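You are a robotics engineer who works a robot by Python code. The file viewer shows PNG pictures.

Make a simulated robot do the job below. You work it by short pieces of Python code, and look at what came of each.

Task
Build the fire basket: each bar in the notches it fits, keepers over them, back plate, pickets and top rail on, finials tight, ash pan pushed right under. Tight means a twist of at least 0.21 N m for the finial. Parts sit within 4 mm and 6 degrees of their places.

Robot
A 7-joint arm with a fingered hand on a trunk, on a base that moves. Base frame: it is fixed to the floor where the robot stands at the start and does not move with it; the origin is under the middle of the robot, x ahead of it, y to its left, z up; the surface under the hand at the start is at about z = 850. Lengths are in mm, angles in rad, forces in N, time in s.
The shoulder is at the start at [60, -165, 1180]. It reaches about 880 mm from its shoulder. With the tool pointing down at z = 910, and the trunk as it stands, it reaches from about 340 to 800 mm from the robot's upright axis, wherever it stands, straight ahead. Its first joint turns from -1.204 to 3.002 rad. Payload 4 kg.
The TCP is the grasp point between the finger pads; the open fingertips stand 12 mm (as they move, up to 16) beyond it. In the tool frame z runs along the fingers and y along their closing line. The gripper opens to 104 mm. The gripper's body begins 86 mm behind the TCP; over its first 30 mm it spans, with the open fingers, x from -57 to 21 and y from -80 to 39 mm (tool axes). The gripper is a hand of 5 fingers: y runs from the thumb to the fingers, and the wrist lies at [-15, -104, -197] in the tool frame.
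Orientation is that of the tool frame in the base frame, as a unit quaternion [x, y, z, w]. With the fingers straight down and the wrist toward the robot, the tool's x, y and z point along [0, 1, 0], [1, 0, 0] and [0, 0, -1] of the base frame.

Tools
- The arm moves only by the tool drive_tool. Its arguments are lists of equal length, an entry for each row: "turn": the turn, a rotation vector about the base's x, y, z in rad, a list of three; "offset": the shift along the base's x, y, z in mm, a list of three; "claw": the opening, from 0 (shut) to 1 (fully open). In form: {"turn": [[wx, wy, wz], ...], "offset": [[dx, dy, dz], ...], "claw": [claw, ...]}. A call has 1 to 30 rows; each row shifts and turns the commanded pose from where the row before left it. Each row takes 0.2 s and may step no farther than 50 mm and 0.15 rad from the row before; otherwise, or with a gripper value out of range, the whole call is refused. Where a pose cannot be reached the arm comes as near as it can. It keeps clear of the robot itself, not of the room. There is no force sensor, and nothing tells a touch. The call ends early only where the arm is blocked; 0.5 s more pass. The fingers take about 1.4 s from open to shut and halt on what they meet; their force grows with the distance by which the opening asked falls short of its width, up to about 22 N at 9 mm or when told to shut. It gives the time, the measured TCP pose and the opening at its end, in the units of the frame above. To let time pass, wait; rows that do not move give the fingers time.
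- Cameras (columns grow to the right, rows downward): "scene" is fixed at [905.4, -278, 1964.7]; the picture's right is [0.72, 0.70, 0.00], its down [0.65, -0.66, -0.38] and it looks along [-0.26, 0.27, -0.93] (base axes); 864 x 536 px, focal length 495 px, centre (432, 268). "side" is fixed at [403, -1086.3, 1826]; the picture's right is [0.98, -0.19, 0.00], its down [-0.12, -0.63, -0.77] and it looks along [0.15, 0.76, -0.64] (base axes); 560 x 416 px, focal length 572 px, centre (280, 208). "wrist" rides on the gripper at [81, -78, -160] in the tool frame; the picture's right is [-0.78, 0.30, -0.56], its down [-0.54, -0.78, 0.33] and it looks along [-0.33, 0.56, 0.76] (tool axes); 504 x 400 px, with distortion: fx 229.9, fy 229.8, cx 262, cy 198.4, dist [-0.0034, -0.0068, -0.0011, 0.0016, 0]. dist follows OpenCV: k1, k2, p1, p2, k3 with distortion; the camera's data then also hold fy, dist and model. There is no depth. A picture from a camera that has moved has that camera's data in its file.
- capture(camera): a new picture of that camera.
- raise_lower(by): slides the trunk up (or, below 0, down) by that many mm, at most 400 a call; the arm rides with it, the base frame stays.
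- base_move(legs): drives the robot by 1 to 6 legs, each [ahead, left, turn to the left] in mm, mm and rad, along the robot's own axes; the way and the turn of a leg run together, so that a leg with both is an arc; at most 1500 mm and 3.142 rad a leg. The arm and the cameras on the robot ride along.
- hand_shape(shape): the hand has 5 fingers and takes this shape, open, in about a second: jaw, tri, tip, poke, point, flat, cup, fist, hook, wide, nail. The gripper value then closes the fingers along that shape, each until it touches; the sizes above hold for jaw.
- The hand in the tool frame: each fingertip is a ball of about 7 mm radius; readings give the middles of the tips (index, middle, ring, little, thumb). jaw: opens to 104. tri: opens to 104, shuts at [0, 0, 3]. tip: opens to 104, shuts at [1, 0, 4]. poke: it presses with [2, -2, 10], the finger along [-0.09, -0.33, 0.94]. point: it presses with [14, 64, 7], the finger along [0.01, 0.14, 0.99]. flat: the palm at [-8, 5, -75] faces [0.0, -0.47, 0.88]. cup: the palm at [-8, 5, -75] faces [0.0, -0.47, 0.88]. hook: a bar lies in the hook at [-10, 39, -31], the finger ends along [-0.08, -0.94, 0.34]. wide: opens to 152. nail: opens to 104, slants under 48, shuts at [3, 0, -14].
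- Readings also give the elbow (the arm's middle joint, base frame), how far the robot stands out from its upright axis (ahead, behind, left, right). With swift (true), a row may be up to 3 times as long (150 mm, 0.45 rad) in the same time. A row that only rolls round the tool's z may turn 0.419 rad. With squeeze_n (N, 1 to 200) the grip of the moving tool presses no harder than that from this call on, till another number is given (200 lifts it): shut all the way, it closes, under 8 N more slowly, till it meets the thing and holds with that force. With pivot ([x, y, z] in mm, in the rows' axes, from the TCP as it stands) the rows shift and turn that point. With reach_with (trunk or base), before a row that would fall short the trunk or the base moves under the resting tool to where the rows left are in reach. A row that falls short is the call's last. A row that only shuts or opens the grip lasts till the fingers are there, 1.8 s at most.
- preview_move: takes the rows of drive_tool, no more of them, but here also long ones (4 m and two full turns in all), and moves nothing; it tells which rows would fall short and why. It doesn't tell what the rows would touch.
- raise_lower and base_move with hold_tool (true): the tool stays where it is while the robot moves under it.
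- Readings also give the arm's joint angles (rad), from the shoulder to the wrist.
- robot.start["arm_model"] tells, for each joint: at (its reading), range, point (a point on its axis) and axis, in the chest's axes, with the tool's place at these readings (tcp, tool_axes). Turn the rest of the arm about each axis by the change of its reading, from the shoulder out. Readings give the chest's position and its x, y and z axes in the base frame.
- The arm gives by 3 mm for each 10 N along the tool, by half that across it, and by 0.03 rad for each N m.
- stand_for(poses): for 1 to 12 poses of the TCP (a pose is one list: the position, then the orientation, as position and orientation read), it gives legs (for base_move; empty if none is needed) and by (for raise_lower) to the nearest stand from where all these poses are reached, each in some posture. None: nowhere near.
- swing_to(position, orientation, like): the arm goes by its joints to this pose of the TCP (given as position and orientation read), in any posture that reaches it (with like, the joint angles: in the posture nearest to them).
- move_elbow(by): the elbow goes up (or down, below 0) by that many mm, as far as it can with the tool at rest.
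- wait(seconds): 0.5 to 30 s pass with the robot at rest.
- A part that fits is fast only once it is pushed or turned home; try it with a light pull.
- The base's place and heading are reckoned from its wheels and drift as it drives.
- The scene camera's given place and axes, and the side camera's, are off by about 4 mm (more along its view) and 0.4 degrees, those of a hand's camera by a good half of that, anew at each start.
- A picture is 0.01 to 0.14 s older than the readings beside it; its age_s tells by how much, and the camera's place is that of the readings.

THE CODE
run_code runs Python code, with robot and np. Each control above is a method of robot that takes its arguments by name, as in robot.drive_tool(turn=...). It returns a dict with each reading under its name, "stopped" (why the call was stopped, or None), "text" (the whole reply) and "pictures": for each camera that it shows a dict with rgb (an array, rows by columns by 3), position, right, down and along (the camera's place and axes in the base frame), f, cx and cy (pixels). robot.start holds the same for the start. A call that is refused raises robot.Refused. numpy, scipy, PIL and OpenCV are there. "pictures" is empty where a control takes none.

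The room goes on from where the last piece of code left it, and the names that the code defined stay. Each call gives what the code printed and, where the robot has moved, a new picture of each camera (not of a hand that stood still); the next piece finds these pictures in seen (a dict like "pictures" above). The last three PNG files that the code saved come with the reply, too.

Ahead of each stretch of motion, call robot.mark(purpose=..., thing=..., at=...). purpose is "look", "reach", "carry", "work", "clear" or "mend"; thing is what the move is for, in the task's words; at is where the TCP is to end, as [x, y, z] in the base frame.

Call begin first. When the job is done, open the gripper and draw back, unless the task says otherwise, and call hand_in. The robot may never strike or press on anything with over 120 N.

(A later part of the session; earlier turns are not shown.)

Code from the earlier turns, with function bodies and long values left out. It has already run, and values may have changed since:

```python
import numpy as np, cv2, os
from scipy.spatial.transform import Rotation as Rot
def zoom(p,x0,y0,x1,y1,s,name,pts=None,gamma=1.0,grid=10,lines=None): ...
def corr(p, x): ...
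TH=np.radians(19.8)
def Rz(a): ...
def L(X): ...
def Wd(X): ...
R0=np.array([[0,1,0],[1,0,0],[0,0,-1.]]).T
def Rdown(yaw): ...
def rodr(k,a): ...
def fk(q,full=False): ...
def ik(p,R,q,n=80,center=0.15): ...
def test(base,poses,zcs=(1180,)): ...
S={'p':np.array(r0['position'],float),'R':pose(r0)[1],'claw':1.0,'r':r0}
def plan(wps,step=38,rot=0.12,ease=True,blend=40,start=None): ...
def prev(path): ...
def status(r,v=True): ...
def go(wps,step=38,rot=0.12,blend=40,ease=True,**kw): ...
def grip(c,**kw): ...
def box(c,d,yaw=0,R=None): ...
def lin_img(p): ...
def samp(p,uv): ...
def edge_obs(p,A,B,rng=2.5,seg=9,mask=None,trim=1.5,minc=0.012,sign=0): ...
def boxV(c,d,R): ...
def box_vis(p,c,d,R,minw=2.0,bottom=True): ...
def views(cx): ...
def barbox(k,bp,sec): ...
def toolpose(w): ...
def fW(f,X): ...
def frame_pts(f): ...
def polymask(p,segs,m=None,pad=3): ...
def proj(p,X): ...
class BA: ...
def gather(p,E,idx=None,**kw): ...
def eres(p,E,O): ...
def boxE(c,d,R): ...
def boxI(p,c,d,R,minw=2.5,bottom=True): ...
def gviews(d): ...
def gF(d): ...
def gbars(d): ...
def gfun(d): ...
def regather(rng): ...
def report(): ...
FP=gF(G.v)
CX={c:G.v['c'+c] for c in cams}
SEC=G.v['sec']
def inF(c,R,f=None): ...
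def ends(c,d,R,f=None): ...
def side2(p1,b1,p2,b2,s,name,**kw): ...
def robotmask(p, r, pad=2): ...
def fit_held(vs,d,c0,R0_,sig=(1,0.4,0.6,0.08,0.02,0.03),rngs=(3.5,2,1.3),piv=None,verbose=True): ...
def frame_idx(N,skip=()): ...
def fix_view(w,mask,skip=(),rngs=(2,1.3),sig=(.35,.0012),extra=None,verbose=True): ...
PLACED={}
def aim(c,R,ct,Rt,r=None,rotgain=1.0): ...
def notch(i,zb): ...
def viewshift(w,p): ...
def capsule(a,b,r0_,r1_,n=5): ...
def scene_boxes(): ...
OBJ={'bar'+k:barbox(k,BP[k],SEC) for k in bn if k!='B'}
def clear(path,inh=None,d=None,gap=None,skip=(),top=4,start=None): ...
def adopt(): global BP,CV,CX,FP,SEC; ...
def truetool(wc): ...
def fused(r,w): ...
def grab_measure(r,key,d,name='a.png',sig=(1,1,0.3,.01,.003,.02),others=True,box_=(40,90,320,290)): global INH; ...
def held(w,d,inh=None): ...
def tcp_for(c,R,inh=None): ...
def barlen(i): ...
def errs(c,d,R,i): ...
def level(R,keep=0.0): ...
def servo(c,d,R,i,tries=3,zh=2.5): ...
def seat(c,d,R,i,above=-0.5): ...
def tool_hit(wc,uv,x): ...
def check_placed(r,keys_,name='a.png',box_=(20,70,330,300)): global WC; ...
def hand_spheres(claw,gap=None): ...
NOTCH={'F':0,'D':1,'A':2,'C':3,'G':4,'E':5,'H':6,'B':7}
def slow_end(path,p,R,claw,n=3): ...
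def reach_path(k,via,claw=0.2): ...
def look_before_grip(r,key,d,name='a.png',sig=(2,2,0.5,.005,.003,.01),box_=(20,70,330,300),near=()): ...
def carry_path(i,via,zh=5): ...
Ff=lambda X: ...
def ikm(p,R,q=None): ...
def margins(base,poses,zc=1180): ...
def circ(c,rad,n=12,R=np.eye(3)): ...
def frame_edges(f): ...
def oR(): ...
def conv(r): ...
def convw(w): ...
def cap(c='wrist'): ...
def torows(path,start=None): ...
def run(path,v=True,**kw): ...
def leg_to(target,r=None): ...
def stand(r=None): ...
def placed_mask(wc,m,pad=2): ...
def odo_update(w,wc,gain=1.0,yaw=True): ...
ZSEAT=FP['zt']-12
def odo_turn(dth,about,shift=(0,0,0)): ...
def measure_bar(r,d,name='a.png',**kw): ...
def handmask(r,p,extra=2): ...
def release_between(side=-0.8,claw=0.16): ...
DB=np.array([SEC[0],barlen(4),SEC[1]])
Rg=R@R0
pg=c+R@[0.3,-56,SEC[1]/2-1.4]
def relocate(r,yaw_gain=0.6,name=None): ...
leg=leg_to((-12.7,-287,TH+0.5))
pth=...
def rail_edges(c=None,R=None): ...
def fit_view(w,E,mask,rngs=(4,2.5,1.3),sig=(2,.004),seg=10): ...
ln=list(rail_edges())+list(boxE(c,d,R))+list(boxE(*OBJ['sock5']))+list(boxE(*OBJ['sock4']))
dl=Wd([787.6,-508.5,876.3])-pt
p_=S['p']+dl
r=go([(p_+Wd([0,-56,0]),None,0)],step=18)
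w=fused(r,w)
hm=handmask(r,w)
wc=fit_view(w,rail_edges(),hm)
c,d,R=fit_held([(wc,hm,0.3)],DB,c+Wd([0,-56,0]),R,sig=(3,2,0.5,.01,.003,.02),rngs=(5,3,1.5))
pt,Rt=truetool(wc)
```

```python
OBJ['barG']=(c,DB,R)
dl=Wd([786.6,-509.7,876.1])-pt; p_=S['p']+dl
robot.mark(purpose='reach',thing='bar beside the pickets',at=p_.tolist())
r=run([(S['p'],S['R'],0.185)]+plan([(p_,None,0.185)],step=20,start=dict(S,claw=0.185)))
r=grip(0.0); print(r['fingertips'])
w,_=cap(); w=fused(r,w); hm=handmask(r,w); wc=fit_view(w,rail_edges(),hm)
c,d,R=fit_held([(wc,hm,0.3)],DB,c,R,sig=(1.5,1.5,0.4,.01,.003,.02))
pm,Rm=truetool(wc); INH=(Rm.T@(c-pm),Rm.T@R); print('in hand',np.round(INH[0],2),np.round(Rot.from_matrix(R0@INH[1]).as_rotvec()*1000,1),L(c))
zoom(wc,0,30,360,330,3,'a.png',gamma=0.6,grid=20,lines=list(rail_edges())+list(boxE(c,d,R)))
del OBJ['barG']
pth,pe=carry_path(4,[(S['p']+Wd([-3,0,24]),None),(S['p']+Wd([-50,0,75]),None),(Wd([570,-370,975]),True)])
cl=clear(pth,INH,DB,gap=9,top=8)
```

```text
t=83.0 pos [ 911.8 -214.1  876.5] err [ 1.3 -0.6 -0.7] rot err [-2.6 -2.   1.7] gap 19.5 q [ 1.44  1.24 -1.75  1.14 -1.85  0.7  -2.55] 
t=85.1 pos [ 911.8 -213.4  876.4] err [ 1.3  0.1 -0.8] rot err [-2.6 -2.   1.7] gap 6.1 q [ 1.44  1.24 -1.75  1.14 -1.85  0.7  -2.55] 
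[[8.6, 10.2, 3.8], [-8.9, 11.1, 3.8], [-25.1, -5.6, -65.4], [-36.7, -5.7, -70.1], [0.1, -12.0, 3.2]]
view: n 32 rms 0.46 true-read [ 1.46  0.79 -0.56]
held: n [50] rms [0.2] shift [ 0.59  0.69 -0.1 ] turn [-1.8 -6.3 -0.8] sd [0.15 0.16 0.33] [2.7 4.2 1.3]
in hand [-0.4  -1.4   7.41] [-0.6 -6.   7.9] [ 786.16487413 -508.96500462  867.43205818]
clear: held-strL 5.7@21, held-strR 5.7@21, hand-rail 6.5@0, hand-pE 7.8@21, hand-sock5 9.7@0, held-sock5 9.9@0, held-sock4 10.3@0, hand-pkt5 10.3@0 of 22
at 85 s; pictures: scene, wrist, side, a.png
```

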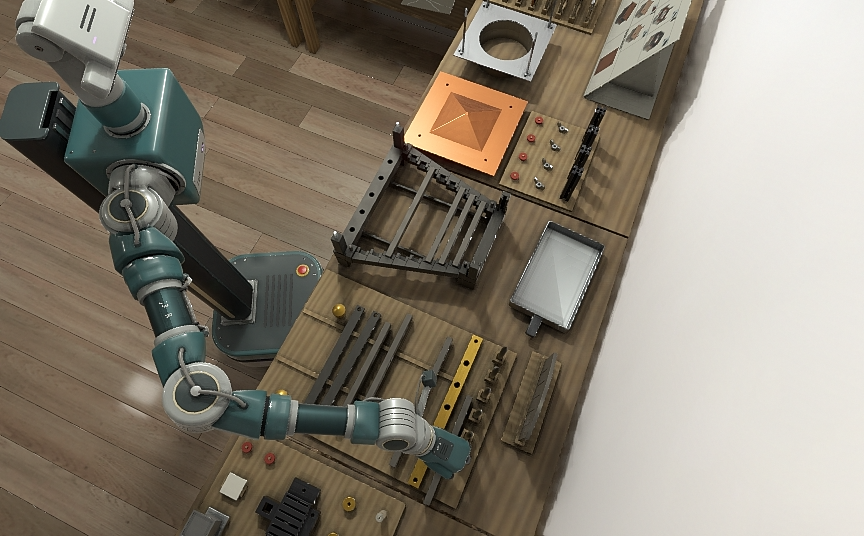

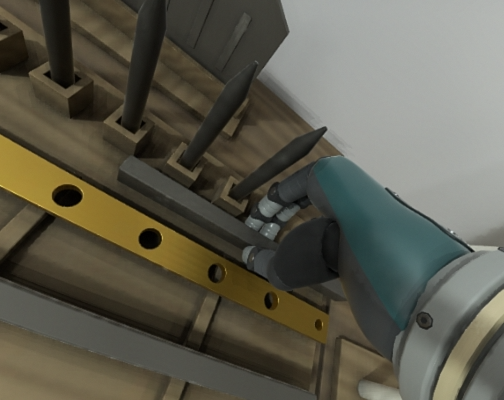

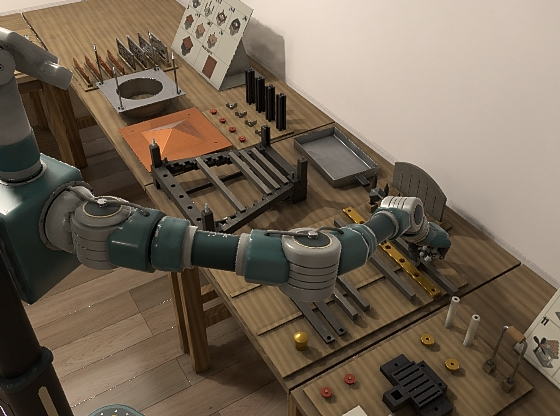

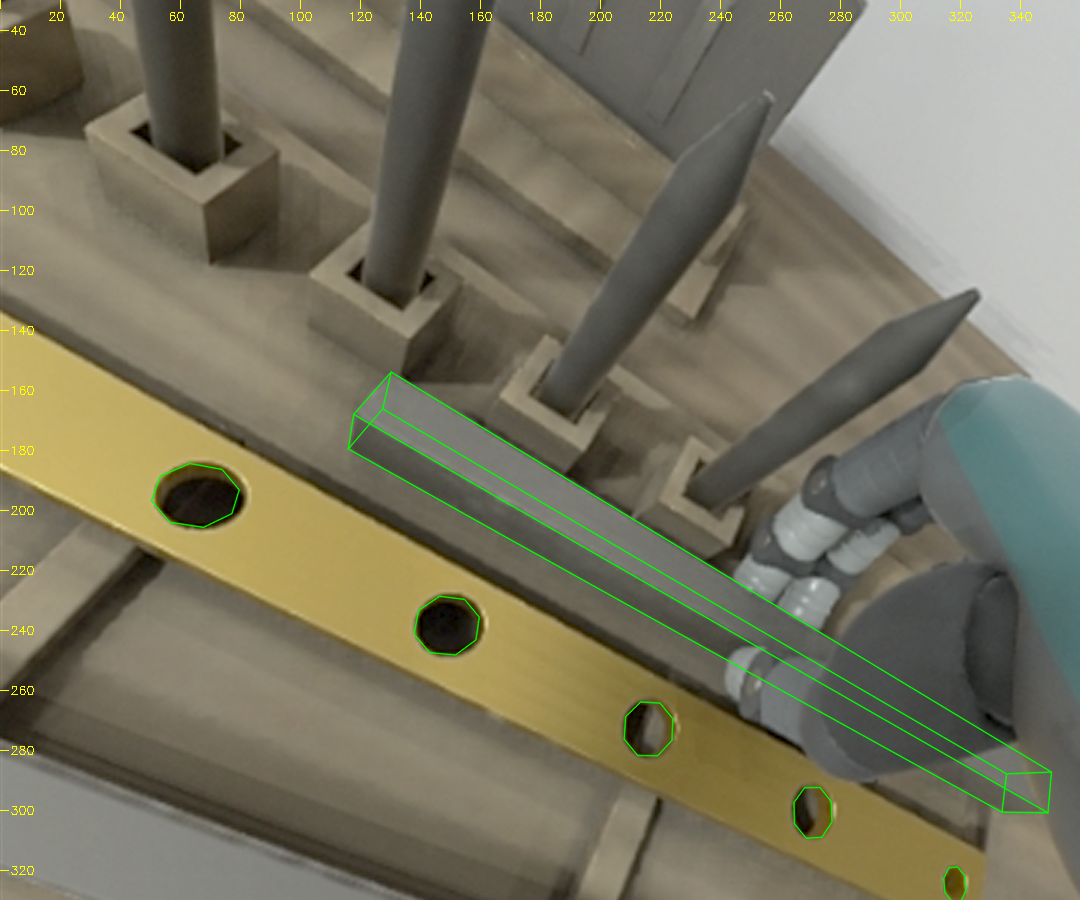

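```python
robot.mark(purpose='carry',thing='bar beside the pickets',at=(pe-[0,0,11]).tolist())
r=run([(S['p']+Wd([-0.7,0,6]),S['R'],0)]+pth); print(r['fingertips'])
c,d,Rb=measure_bar(r,DB)
c,d,Rb,ok=servo(c,DB,Rb,4,zh=3)
if ok: c,d,Rb=seat(c,d,Rb,4,above=6); print(errs(c,d,Rb,4),S['r']['fingertips'])
```

```text
t=91.1 pos [534.2 131.6 939.7] err [ 2.1 -1.   1. ] rot err [ 3.7 -9.8  3.2] gap 6.2 q [ 1.58  0.52 -1.73  1.72 -2.23  1.53 -1.38] 
[[8.6, 10.2, 3.8], [-9.3, 11.5, 3.9], [-25.4, -3.5, -65.2], [-37.6, -5.4, -70.7], [0.1, -12.0, 3.2]]
view: n 55 rms 0.21 [-0.68 -0.56  0.01] [-2.8 -1.3 -0.2]
held: n [51, 3, 0] rms [0.14, 0.29] shift [-0.14 -0.25 -0.06] turn [ 9.1 12.3 -5.4] sd [0.16 0.19 0.36] [4.9 4.7 2.1]
in frame [168.67, -0.65, 931.24] [8.8, 6.4, -4.7] ends [169.15, 114.75, 922.66] [168.07, -115.89, 920.64] chest [92.0, -269.3, 1186.6]
  errs [ 1.98  0.9  -0.57  3.97]
t=91.7 pos [531.7 131.6 937.3] err [ 1.2 -1.1  0.6] rot err [ 5.1  0.3 -4.2] gap 6.2 q [ 1.58  0.51 -1.72  1.72 -2.22  1.53 -1.38] 
view: n 52 rms 0.21 [-0.44 -0.37 -1.19] [-1.2 -0.5 -0.3]
held: n [49, 3, 0] rms [0.14, 0.21] shift [-0.13 -0.06 -0.03] turn [13.6 11.  -3.4] sd [0.17 0.18 0.38] [5.9 4.8 2.6]
in frame [165.26, 0.48, 930.11] [11.9, 11.7, -3.5] ends [165.56, 115.91, 921.89] [164.74, -114.72, 919.15] chest [91.6, -269.3, 1186.4]
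  errs [-1.61 -2.43  0.59  2.48]
t=92.4 pos [533.1 131.  935.6] err [ 0.5 -2.  -0.2] rot err [ 3.4  0.1 -0.5] gap 6.2 q [ 1.58  0.51 -1.73  1.72 -2.23  1.53 -1.39] 
view: n 51 rms 0.23 [-0.45 -0.83 -1.16] [ 0.1 -0.3 -0. ]
held: n [48, 3, 0] rms [0.13, 0.26] shift [-0.12 -0.48  0.05] turn [10.3 16.5  8.3] sd [0.17 0.18 0.39] [6.  4.9 2.6]
in frame [166.93, -0.69, 928.89] [-0.6, 15.2, 16.8] ends [164.84, 114.61, 919.25] [168.72, -116.0, 919.36] chest [91.7, -269.4, 1186.4]
  errs [-2.33  1.55 -0.7   2.58]
t=93.0 pos [534.2 133.1 934.8] err [ 1.5 -0.7 -1.4] rot err [-2.7 -5.4 -0.8] gap 6.2 q [ 1.58  0.5  -1.73  1.7  -2.22  1.54 -1.38] 
view: n 53 rms 0.22 [-0.15 -1.   -1.5 ] [-0.2  0.3  0.7]
held: n [48, 3, 0] rms [0.12, 0.24] shift [-0.02 -0.55 -0.22] turn [16.8 17.6  9.7] sd [0.17 0.18 0.38] [5.9 4.8 2.6]
in frame [168.82, 0.23, 928.38] [-2.3, 14.0, -1.1] ends [168.81, 115.53, 918.52] [168.55, -115.12, 919.05] chest [91.6, -269.1, 1186.4]
  errs [1.64 1.38 0.2  1.85]
at 93 s; pictures: scene, wrist, side, a.png
```

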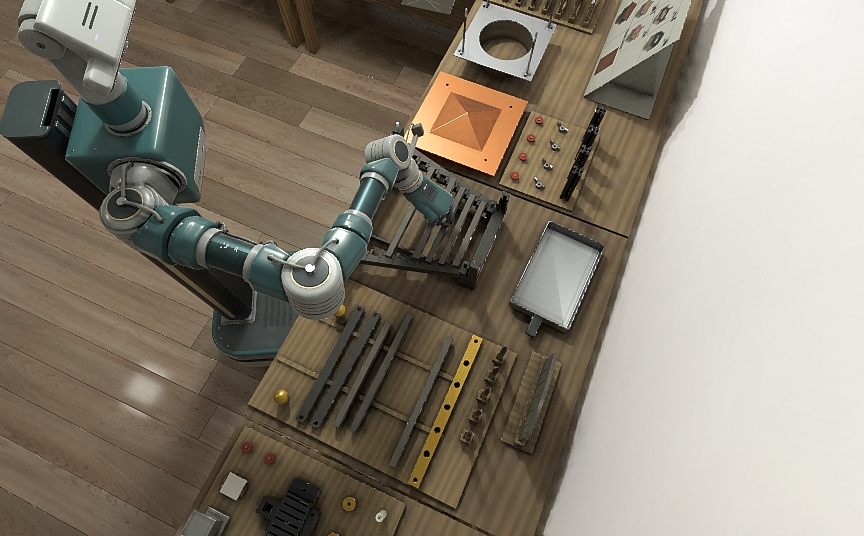

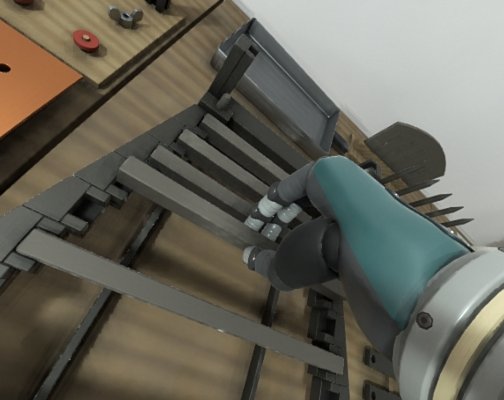

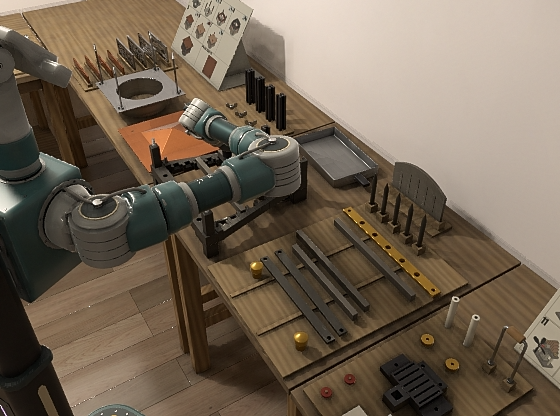

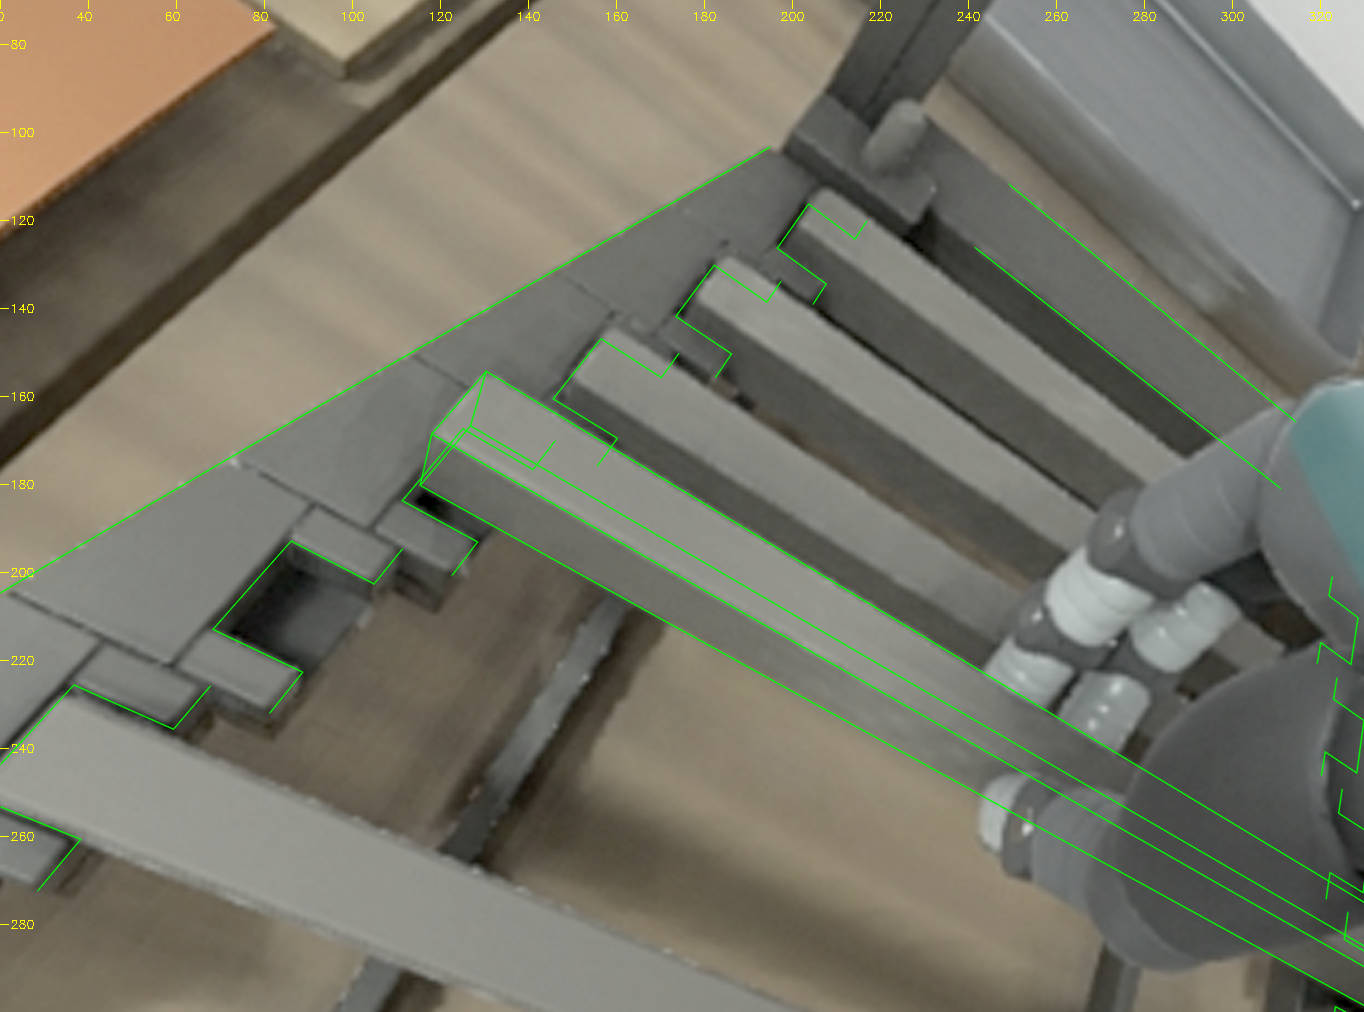

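```python
uF=Rz(FP['th'])[:,0]; vF=Rz(FP['th'])[:,1]; Z=np.array([0,0,1.])
p_=S['p'].copy(); R_=S['R']; zb=(918.52+919.05)/2-FP['zt']
pts=[(0,-zb-0.3),(0,-zb-1.8),(-1.7,-zb-2.2),(-3.4,-zb-2.6),(-2.2,-zb-4),(-1.7,-zb-6)]
r=run([(p_+uF*a+Z*z,R_,0) for a,z in pts])
c,d,Rb=measure_bar(r,DB,'b.png'); print(errs(c,d,Rb,4))
```

```text
t=94.5 pos [532.7 133.  928.5] err [ 1.6 -0.2  0.4] rot err [-2.7 -5.4  1.9] gap 6.2 q [ 1.57  0.5  -1.74  1.71 -2.24  1.54 -1.37] 
view: n 53 rms 0.31 [-0.09 -0.2  -0.6 ] [-1.  -0.1  1.5]
held: n [48, 3, 0] rms [0.27, 0.47] shift [ 0.12 -0.47 -0.05] turn [ 6.7 14.   5.3] sd [0.17 0.2  0.38] [5.5 5.1 2.4]
in frame [166.6, 0.02, 921.36] [-11.7, 10.7, -4.4] ends [166.99, 115.22, 910.43] [166.0, -115.41, 913.12] chest [91.8, -269.3, 1186.4]
[-0.17603699 -1.16603699 -0.095      -6.24267078]
at 95 s; pictures: scene, wrist, side, b.png
```

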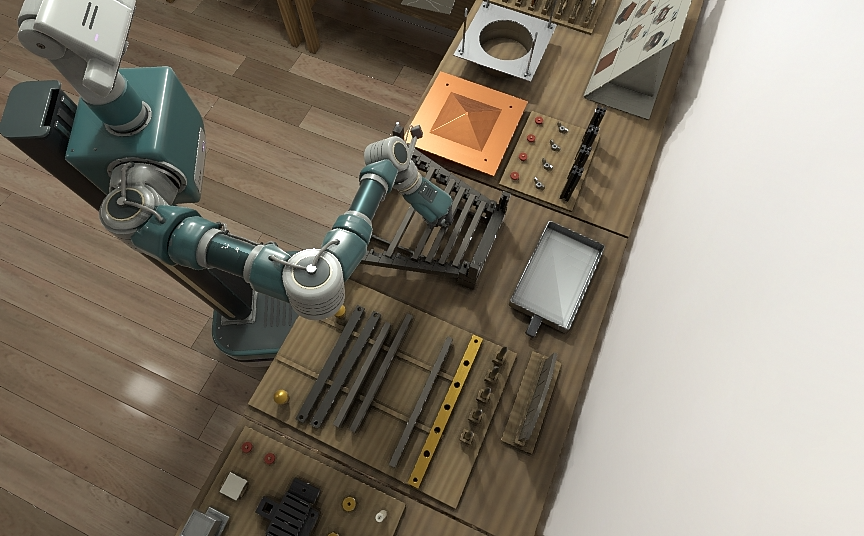

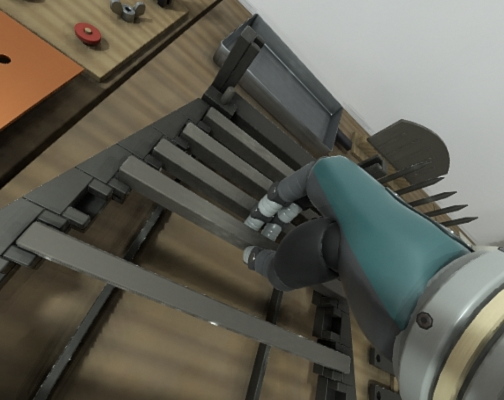

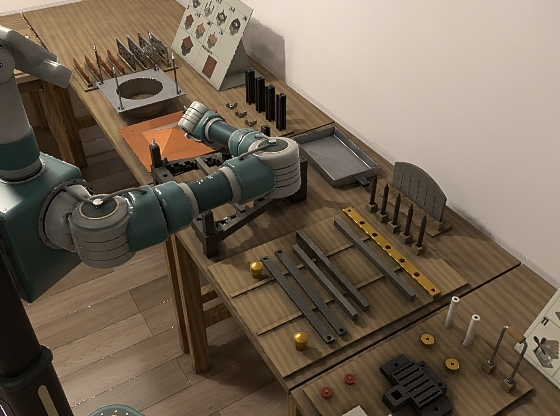

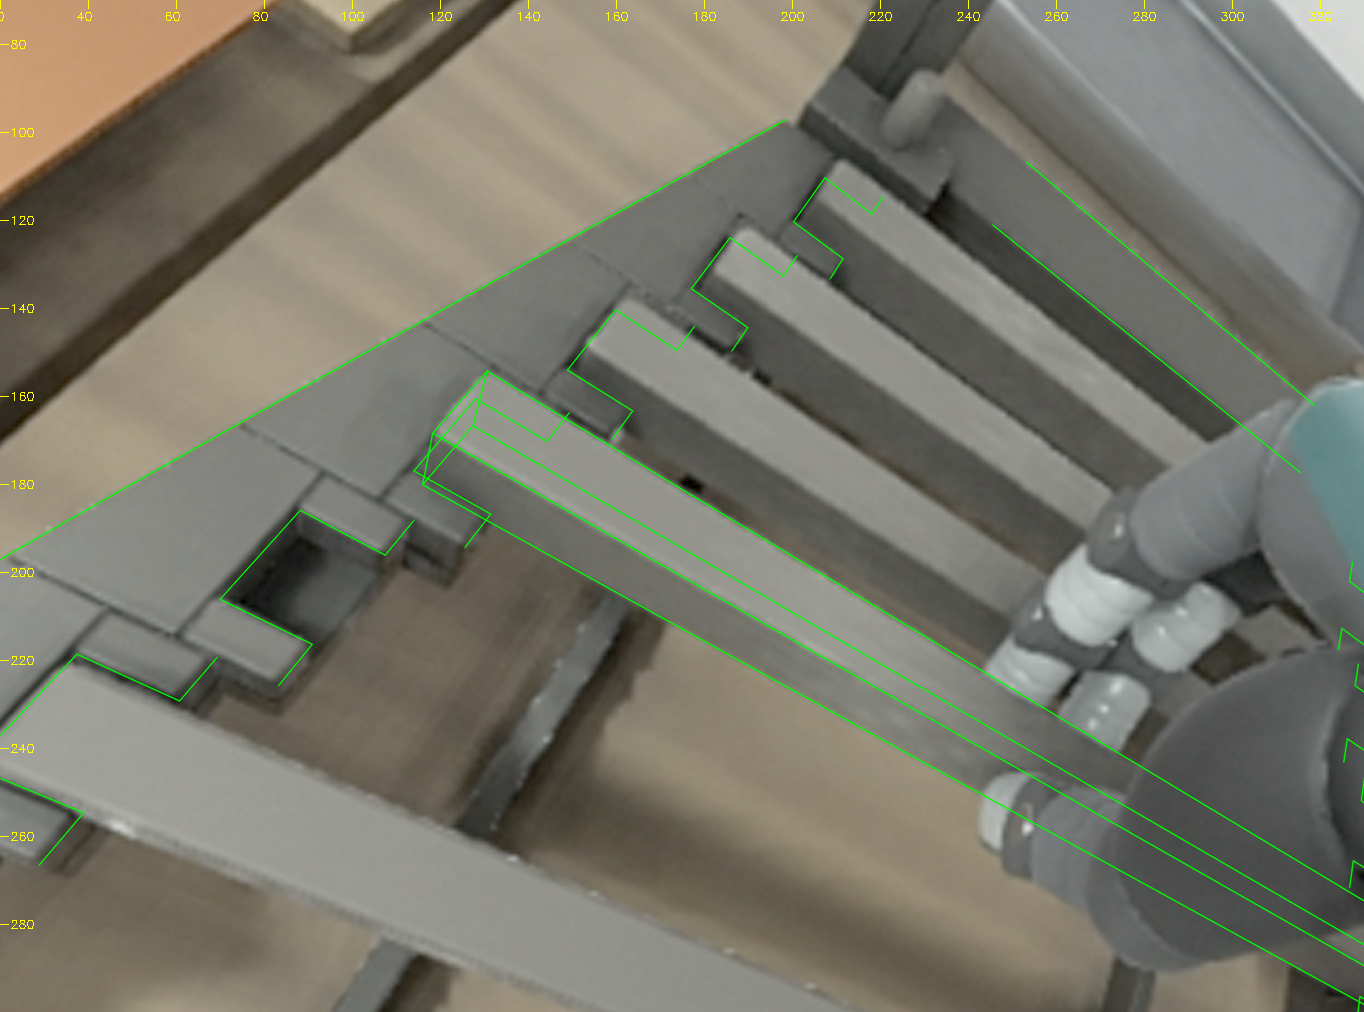

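```python
robot.mark(purpose='clear',thing='bar beside the pickets',at=(S['p']+[0,0,31]).tolist())
r=run(release_between())
PLACED['G']=(notch(4,ZSEAT),DB,Rz(FP['th']))
check_placed(r,['G'],'b.png')
def pick_bar(k,via,bias=0.,claw=0.19,dz=0.7,thing=''):
    global DB
    c,d,R=OBJ['bar'+k]; DB=np.array([SEC[0],barlen(NOTCH[k]),SEC[1]]); Rg=R@R0; pg=c+R@[bias+0.6,0,SEC[1]/2-dz]
    pth=plan(via+[(pg+[0,0,80],Rg,claw),(pg+[0,0,21],Rg,claw)],blend=45); clear(pth+[(pg,Rg,claw)],top=4)
    robot.mark(purpose='reach',thing=thing,at=pg.tolist())
    r=run(pth)
    w,_=cap(); w=fused(r,w); hm=handmask(r,w); wc=corr(w,CX['wrist'])
    c,d,R=fit_held([(wc,hm,0.3)],DB,c,R,sig=(2,2,0.7,.005,.003,.008),rngs=(4,2.5,1.3)); pt,Rt=truetool(wc)
    dl=c+R@[bias+0.6,0,SEC[1]/2-dz]-pt; print('to go',np.round(L(dl),2)); p_=S['p']+dl; OBJ['bar'+k]=(c,d,R)
    if np.linalg.norm(dl[:2])>6: raise RuntimeError('far off')
    r=run([(S['p']+[dl[0],dl[1],-6],Rg,claw),(p_+[0,0,7],Rg,claw),(p_+[0,0,2],Rg,claw),(p_,Rg,claw)])
    e=look_before_grip(r,'bar'+k,DB,sig=(2,2,0.7,.005,.003,.01))
    if abs(e[0])<2.5 and abs(e[1])<3:
        r=grip(0.0); print(r['fingertips']); grab_measure(r,'bar'+k,DB,box_=(0,70,350,320),sig=(1.5,1.5,0.7,.01,.003,.02)); del OBJ['bar'+k]; return True
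ok=pick_bar('D',[(Wd([555,-220,978]),Rdown(TH),0.19)],bias=0.8,thing='second longest bar')
```

```text
t=96.6 pos [529.4 132.1 958.2] err [-1.  -0.8 -0.3] rot err [-2.7 -5.4  1.9] gap 17.3 q [ 1.61  0.5  -1.71  1.72 -2.19  1.57 -1.4 ] 
view: n 55 rms 0.18 [ 0.04 -0.16 -0.97] [-1.1  0.2  1.6]
held: n [47, 4, 0] rms [0.11, 0.14] shift [ 0.64 -0.11 -0.56] turn [ -8.  -13.1  -2.8] sd [0.25 0.22 0.66] [6.6 5.6 2.6]
G [ 1.679e+02 -1.000e-01  9.137e+02] [ -8. -13.  -3.] ends [168.32, 115.1, 903.2] [167.67, -115.55, 905.03]
clear: hand-barD 1.4@13, hand-barC 3.0@13, hand-table 22.3@13, hand-pE 25.1@0 of 14
t=99.7 pos [ 698.1 -199.2  903.2] err [ 1.1 -0.4 -1.1] rot err [ 3.3 -2.3  1.1] gap 18.9 q [ 1.5   1.57 -1.76  2.08 -2.34  1.06 -1.88] 
held: n [71] rms [0.21] shift [ 0.51 -1.41 -1.11] turn [-1.9 -6.2 -1.3] sd [0.18 0.23 0.46] [2.7 3.3 1.1]
to go [  0.27   0.33 -20.86]
t=100.8 pos [ 697.9 -197.6  883. ] err [ 0.7  0.8 -0.4] rot err [ 2.1 -3.9  2.8] gap 18.9 q [ 1.46  1.55 -1.79  2.06 -2.39  1.02 -1.84] 
held: n [65] rms [0.2] shift [ 0.16  1.07 -0.79] turn [-0.9 -1.3 -0.3] sd [0.23 0.25 0.53] [2.8 3.3 1.3]
thing in tool [-0.75 -1.63 10.13] [-2.6 -3.8 -2.9] [[9.1, 17.5, 4.0], [-9.0, 17.1, 4.2], [-24.8, -6.8, -54.8], [-36.7, -8.9, -62.0], [0.2, -18.5, 2.5]]
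t=102.3 pos [ 697.9 -197.8  882.9] err [ 0.7  0.6 -0.5] rot err [ 2.1 -3.9  1.1] gap 8.3 q [ 1.46  1.55 -1.79  2.06 -2.39  1.02 -1.83] 
[[8.8, 9.8, 4.3], [-8.6, 10.8, 4.0], [-25.0, -6.8, -62.1], [-36.4, -7.0, -67.8], [0.1, -12.7, 2.8]]
held: n [62] rms [0.16] shift [ 0.4   1.41 -0.54] turn [-1.4 -4.5  3.9] sd [0.23 0.25 0.53] [2.9 3.9 1.3]
in hand [-0.25 -1.29  9.76] [-3.1 -7.1  2.8]
at 102 s; pictures: scene, wrist, side, b.png, a.png
```

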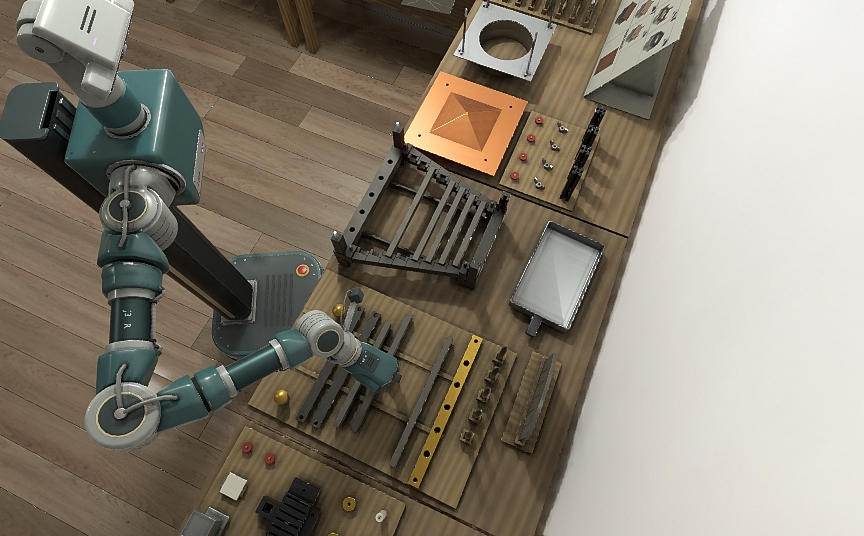

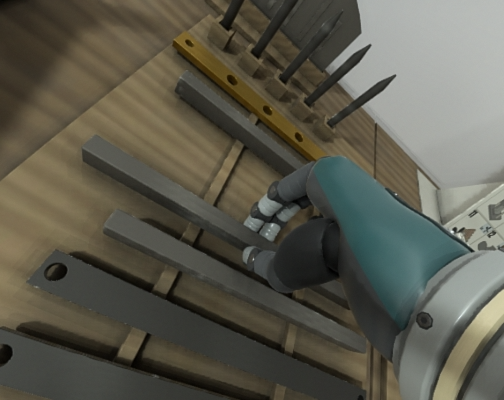

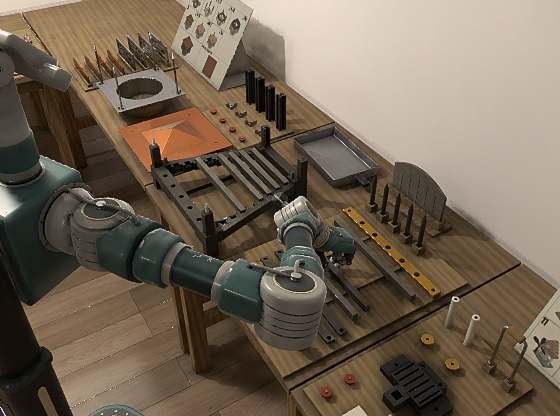

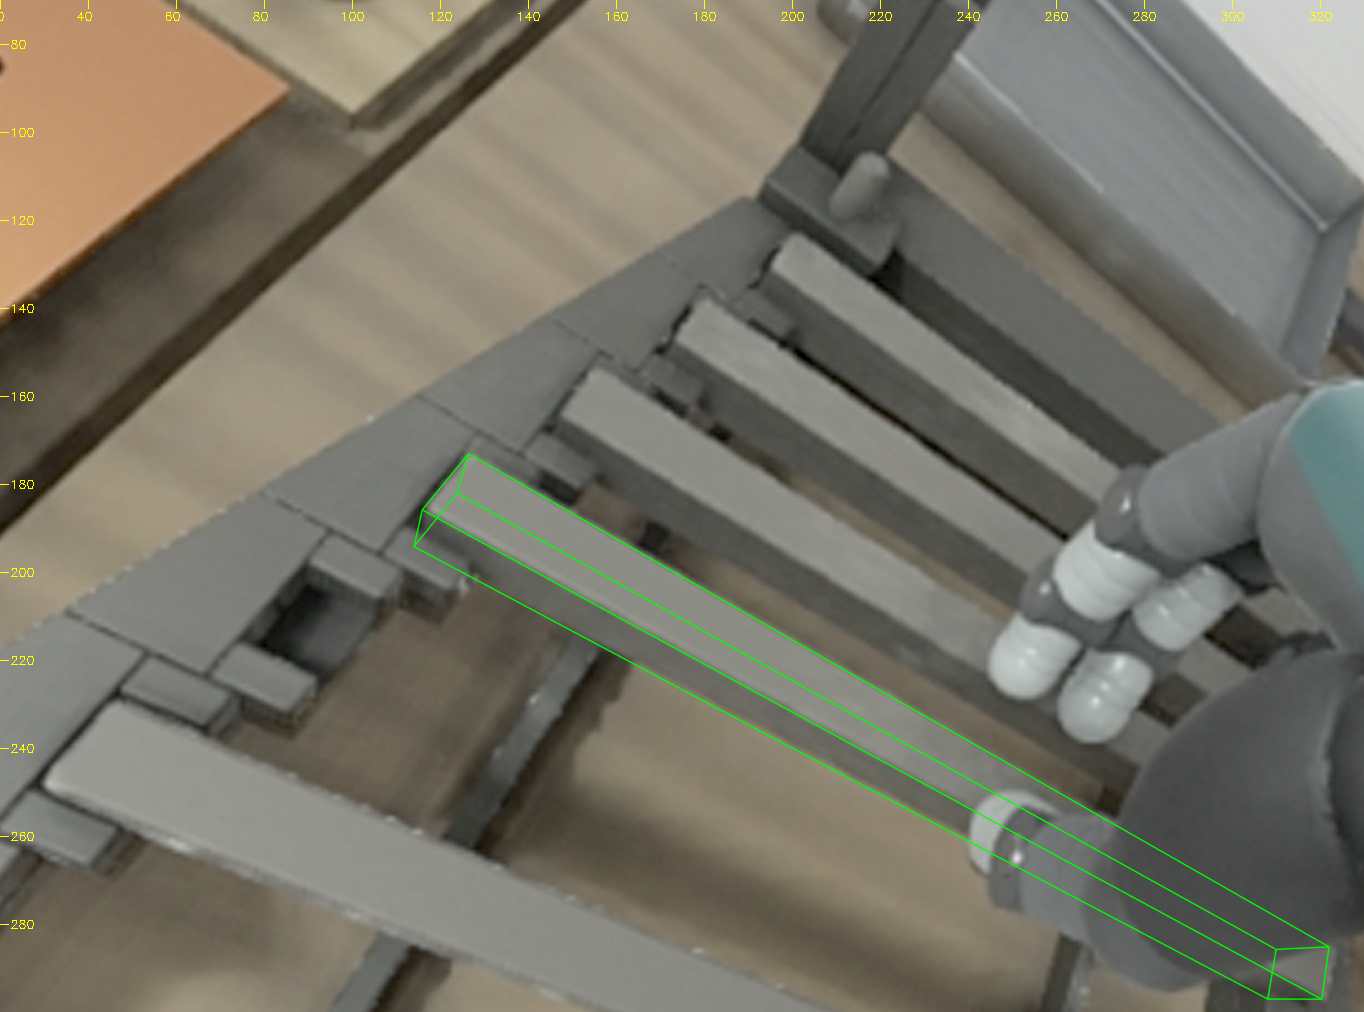

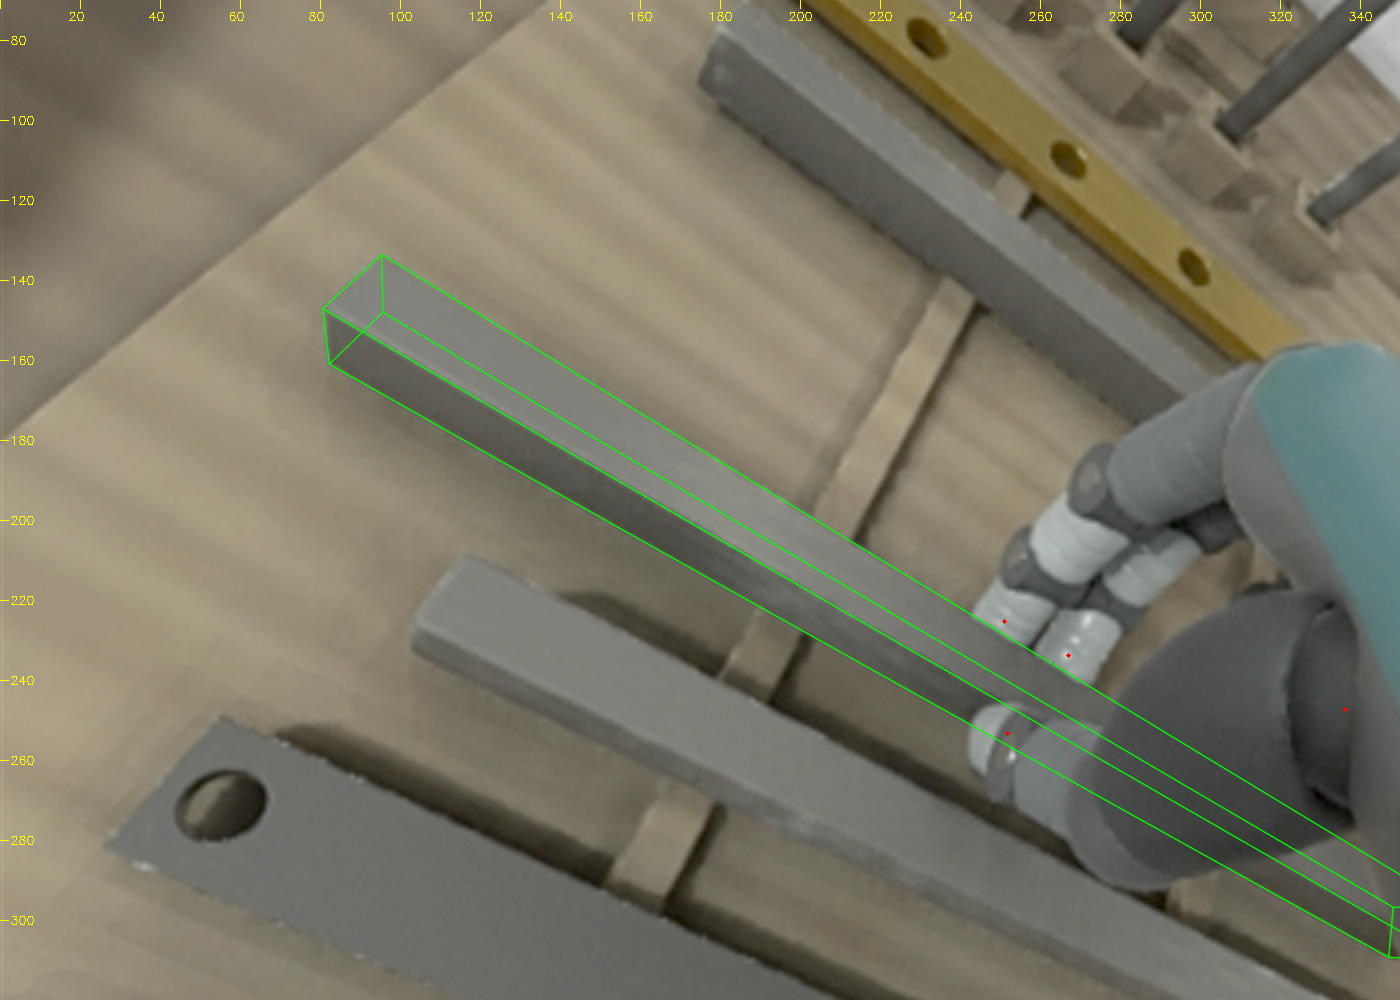

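```python
def slide_in(c,d,R,i,depth=7.0):
    e=errs(c,d,R,i); zb=c[2]-d[2]/2-FP['zt']; m=(e[0]+e[1])/2; p_=S['p'].copy(); R_=S['R']; dv=-e[2]*0.7 if abs(e[2])>0.7 else 0.
    if max(abs(e[0]),abs(e[1]))<0.7: pts=[(-m*0.5,-zb+0.8),(-m*0.5,-zb-1.8),(-m*0.5,-zb-4.5),(-m*0.5,-zb-depth)]
    else:
        s=1 if m>=0 else -1; s0=s*max(0,-min(s*e[0],s*e[1])-0.6); s1=-s*(max(s*e[0],s*e[1])+1.0)
        pts=[(s0,-zb+0.3),(s0,-zb-1.8),((s0+s1)/2,-zb-2.2),(s1,-zb-2.6),((s1-m)/2,-zb-4.5),(-m,-zb-depth)]
    r=run([(p_+uF*a+vF*dv+Z*z,R_,0) for a,z in pts])
    c,d,R=measure_bar(r,d,'b.png'); print('  errs',np.round(errs(c,d,R,i),2)); return c,d,R
def square(c,d,R,i,zh=3.,tries=2):
    for k in range(tries+1):
        e=errs(c,d,R,i); print('  errs',np.round(e,2))
        if abs(e[0]-e[1])<4.2 and abs(e[0]+e[1])<5 and abs(e[2])<1.7: return c,d,R,True
        if k==tries: return c,d,R,False
        v=inF(c,R)[1]; Rt=Rz(FP['th'])@Rot.from_rotvec([v[0] if abs(v[0])<0.015 else v[0]*0.4,v[1],v[2]*0.15 if abs(e[0]-e[1])>2.5 else v[2]]).as_matrix()
        ct=notch(i,FP['zt']+zh); ct[:2]+=(Rt[:,2]*d[2]/2)[:2]
        p_,R_=aim(c,R,ct,Rt); r=go([(p_,R_,0)],step=6); c,d,R=measure_bar(r,d)
pth,pe=carry_path(1,[(S['p']+[0,0,62],None),(Wd([545,-330,975]),True),(Wd([500,-170,975]),True)])
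cl=clear(pth,INH,DB,gap=9,top=6)
robot.mark(purpose='carry',thing='second longest bar',at=(pe-[0,0,12]).tolist())
if cl>4:
    r=run([(S['p']+[0,0,6],S['R'],0)]+pth); print(r['fingertips'])
    c,d,Rb=measure_bar(r,DB); c,d,Rb,ok=square(c,d,Rb,1)
    if ok: c,d,Rb=slide_in(c,d,Rb,1)
```

```text
clear: held-strL 5.7@17, held-strR 5.7@17, hand-pA 9.7@17, hand-barC 10.6@0, held-pA 16.5@17, held-table 19.4@0 of 18
t=106.6 pos [447.1 101.4 942.3] err [-0.8  0.8  1.3] rot err [ 2.5 -0.1  2.6] gap 7.4 q [ 1.48  0.48 -1.6   1.96 -2.27  1.78 -1.22] 
[[10.2, 10.5, 5.0], [-7.7, 11.0, 4.7], [-25.1, -3.7, -66.1], [-36.7, -4.8, -71.1], [-0.1, -12.5, 2.4]]
view: n 157 rms 0.21 [-0.18  0.3   0.06] [-2.7 -1.3  0.7]
held: n [64, 5, 0] rms [0.11, 0.22] shift [-0.03  0.49  0.33] turn [13.7 -2.7  6.3] sd [0.15 0.24 0.34] [3.9 4.1 1.7]
in frame [76.65, 1.55, 932.27] [15.5, -1.4, 5.9] ends [75.84, 141.0, 924.84] [77.49, -137.61, 920.53] chest [91.5, -269.5, 1182.1]
  errs [-1.33  0.32  1.69  3.86]
t=108.1 pos [449.1  99.9 929.3] err [0.3 0.3 1.3] rot err [5.3 0.4 2.6] gap 8.1 q [ 1.46  0.48 -1.62  1.96 -2.3   1.76 -1.22] 
view: n 157 rms 0.24 [-0.77 -0.51 -0.77] [-1.1  1.2  1.3]
held: n [63, 5, 4] rms [0.14, 0.19, 0.47] shift [0.23 0.14 0.57] turn [ 39.  -13.9 -14.7] sd [0.16 0.24 0.33] [3.6 4.2 1.6]
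in frame [78.43, -0.43, 920.83] [43.5, -15.3, -14.5] ends [80.56, 139.17, 917.33] [76.6, -139.19, 905.18] chest [91.4, -269.7, 1182.2]
  errs [ 3.390e+00 -5.700e-01 -1.000e-02 -1.149e+01]
at 108 s; pictures: scene, wrist, side, a.png, b.png
```

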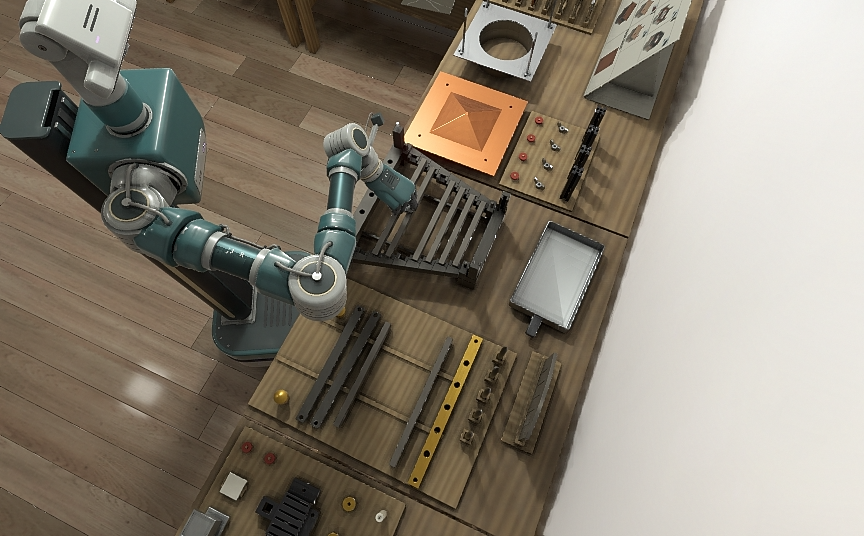

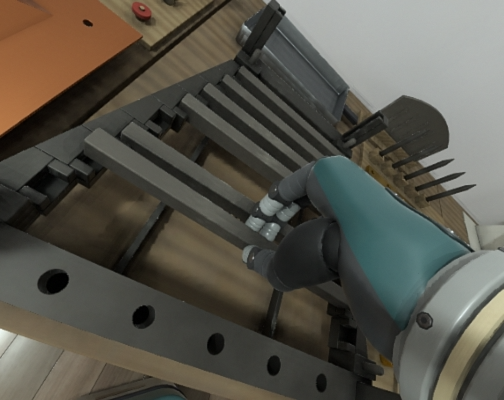

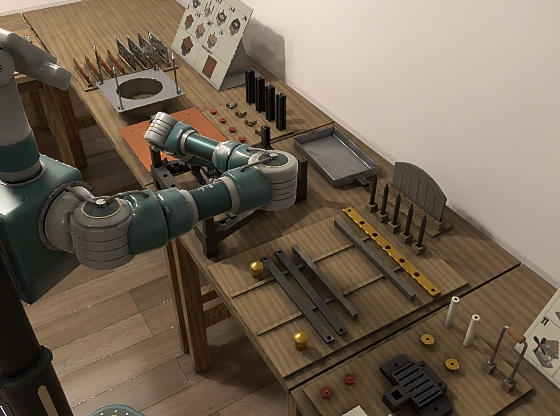

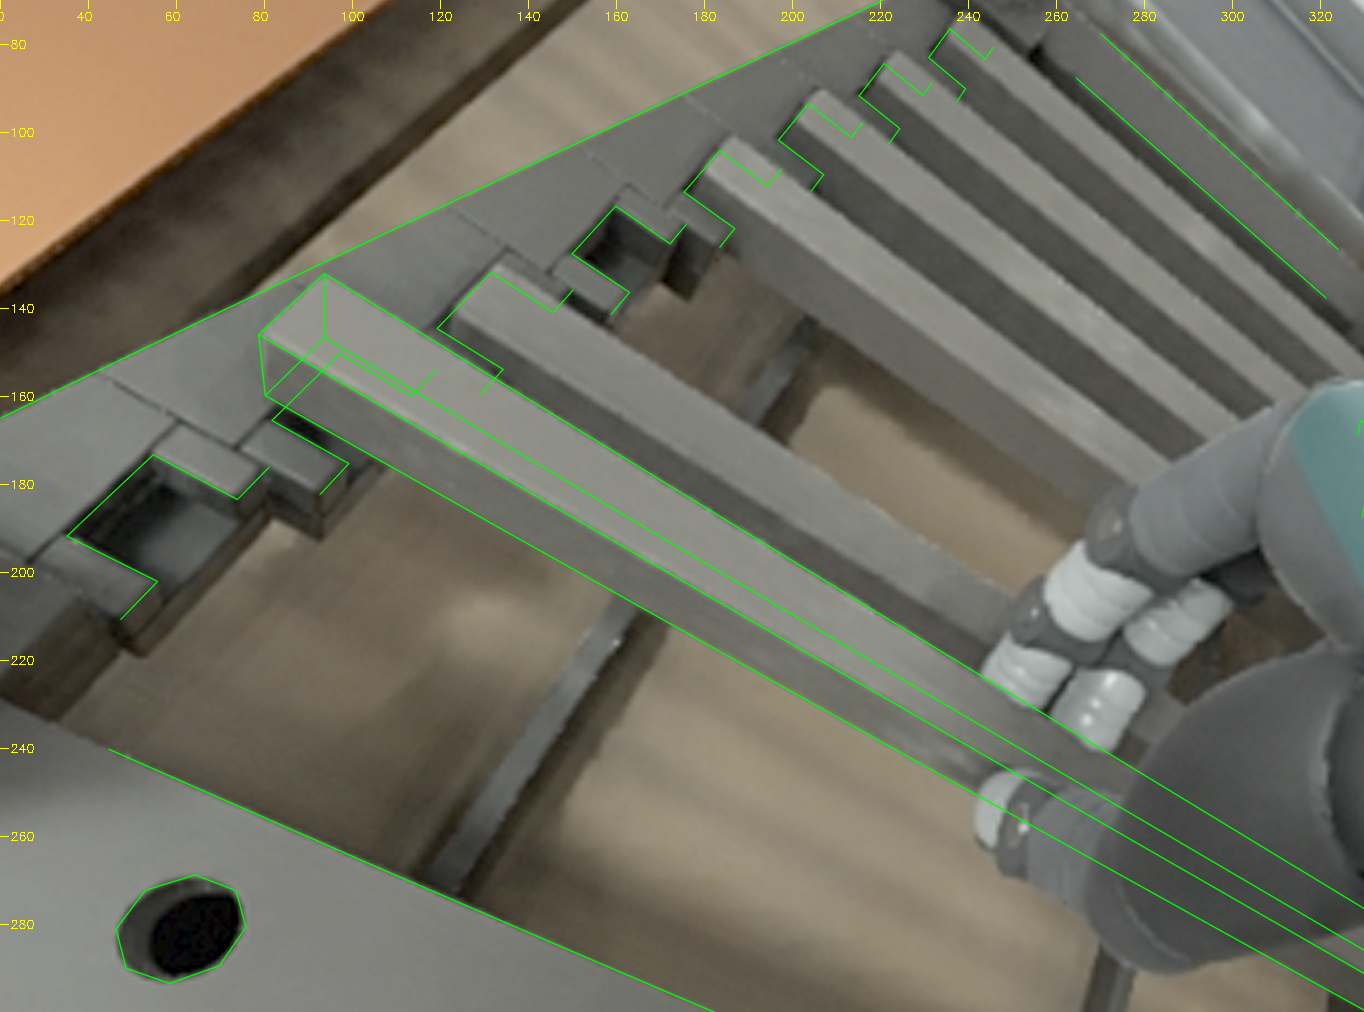

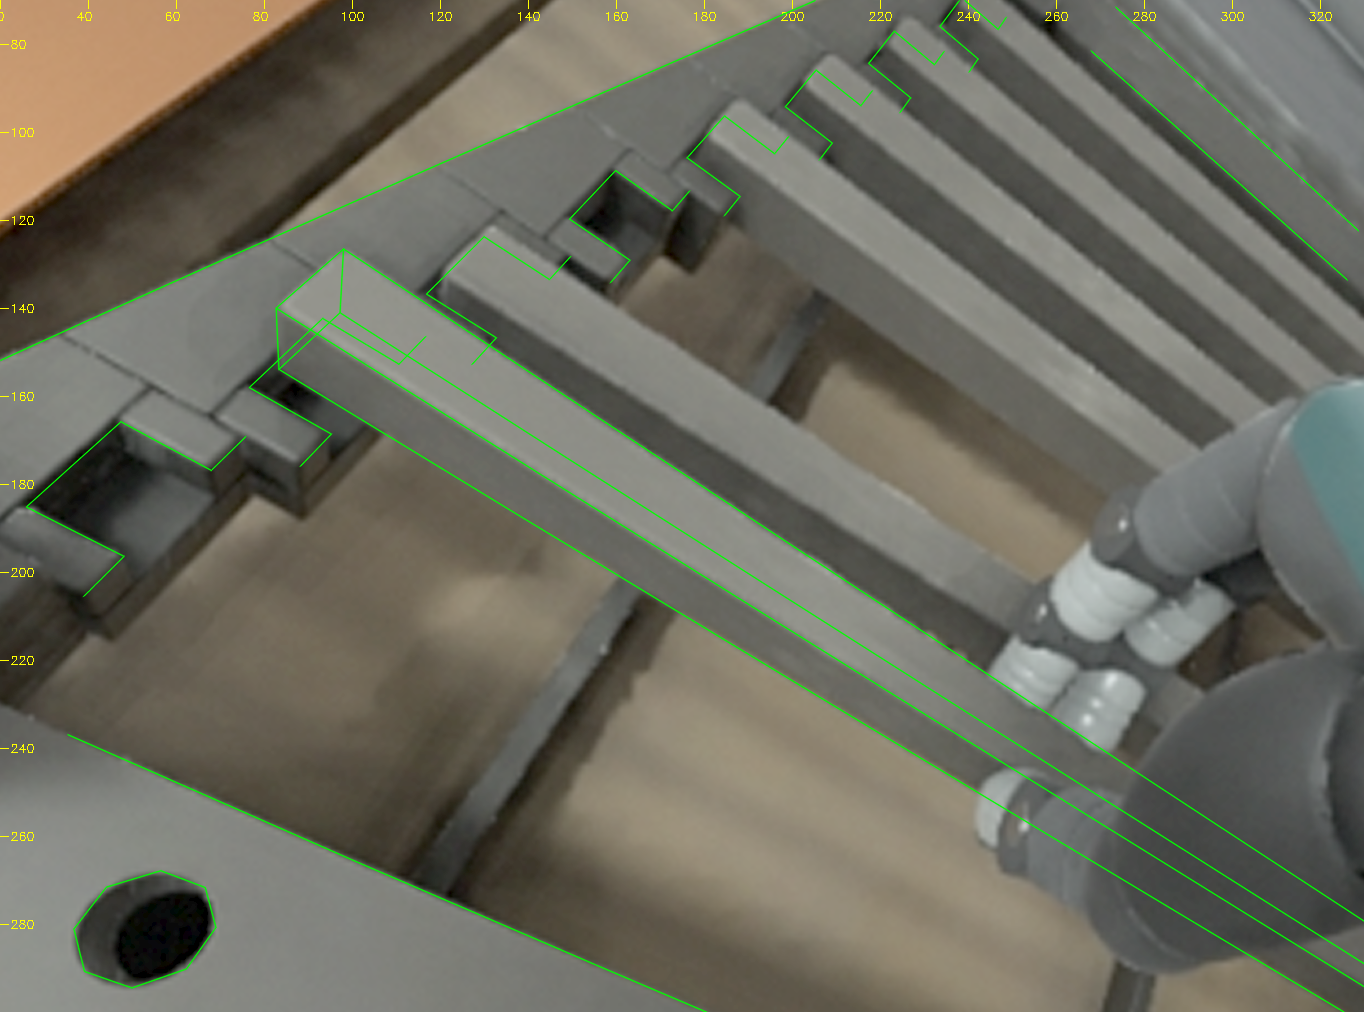

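```python
p_=S['p'].copy(); R_=S['R']
r=run([(p_+uF*a+Z*z,R_,0) for a,z in ((-0.8,0),(-1.6,-0.2),(-2.3,-0.5))])
c,d,Rb=measure_bar(r,DB,'b.png'); print('  errs',np.round(errs(c,d,Rb,1),2))
```

```text
t=108.8 pos [446.8  99.3 928.1] err [0.2 0.5 0.6] rot err [ 4.7 -4.   5.4] gap 8.1 q [ 1.46  0.48 -1.62  1.96 -2.3   1.76 -1.21] 
view: n 156 rms 0.22 [-0.12 -0.8  -0.2 ] [-3.1  0.4  0.7]
held: n [63, 6, 1] rms [0.15, 0.3, 0.47] shift [0.29 0.5  0.32] turn [ 18.6 -15.9  -4.7] sd [0.15 0.25 0.34] [3.9 4.2 1.7]
in frame [76.39, -0.45, 918.69] [21.1, -17.5, -3.1] ends [76.97, 139.05, 912.05] [76.15, -139.54, 906.17] chest [91.4, -269.3, 1182.1]
  errs [ -0.2   -1.02  -0.24 -10.5 ]
at 109 s; pictures: scene, wrist, side, b.png
```

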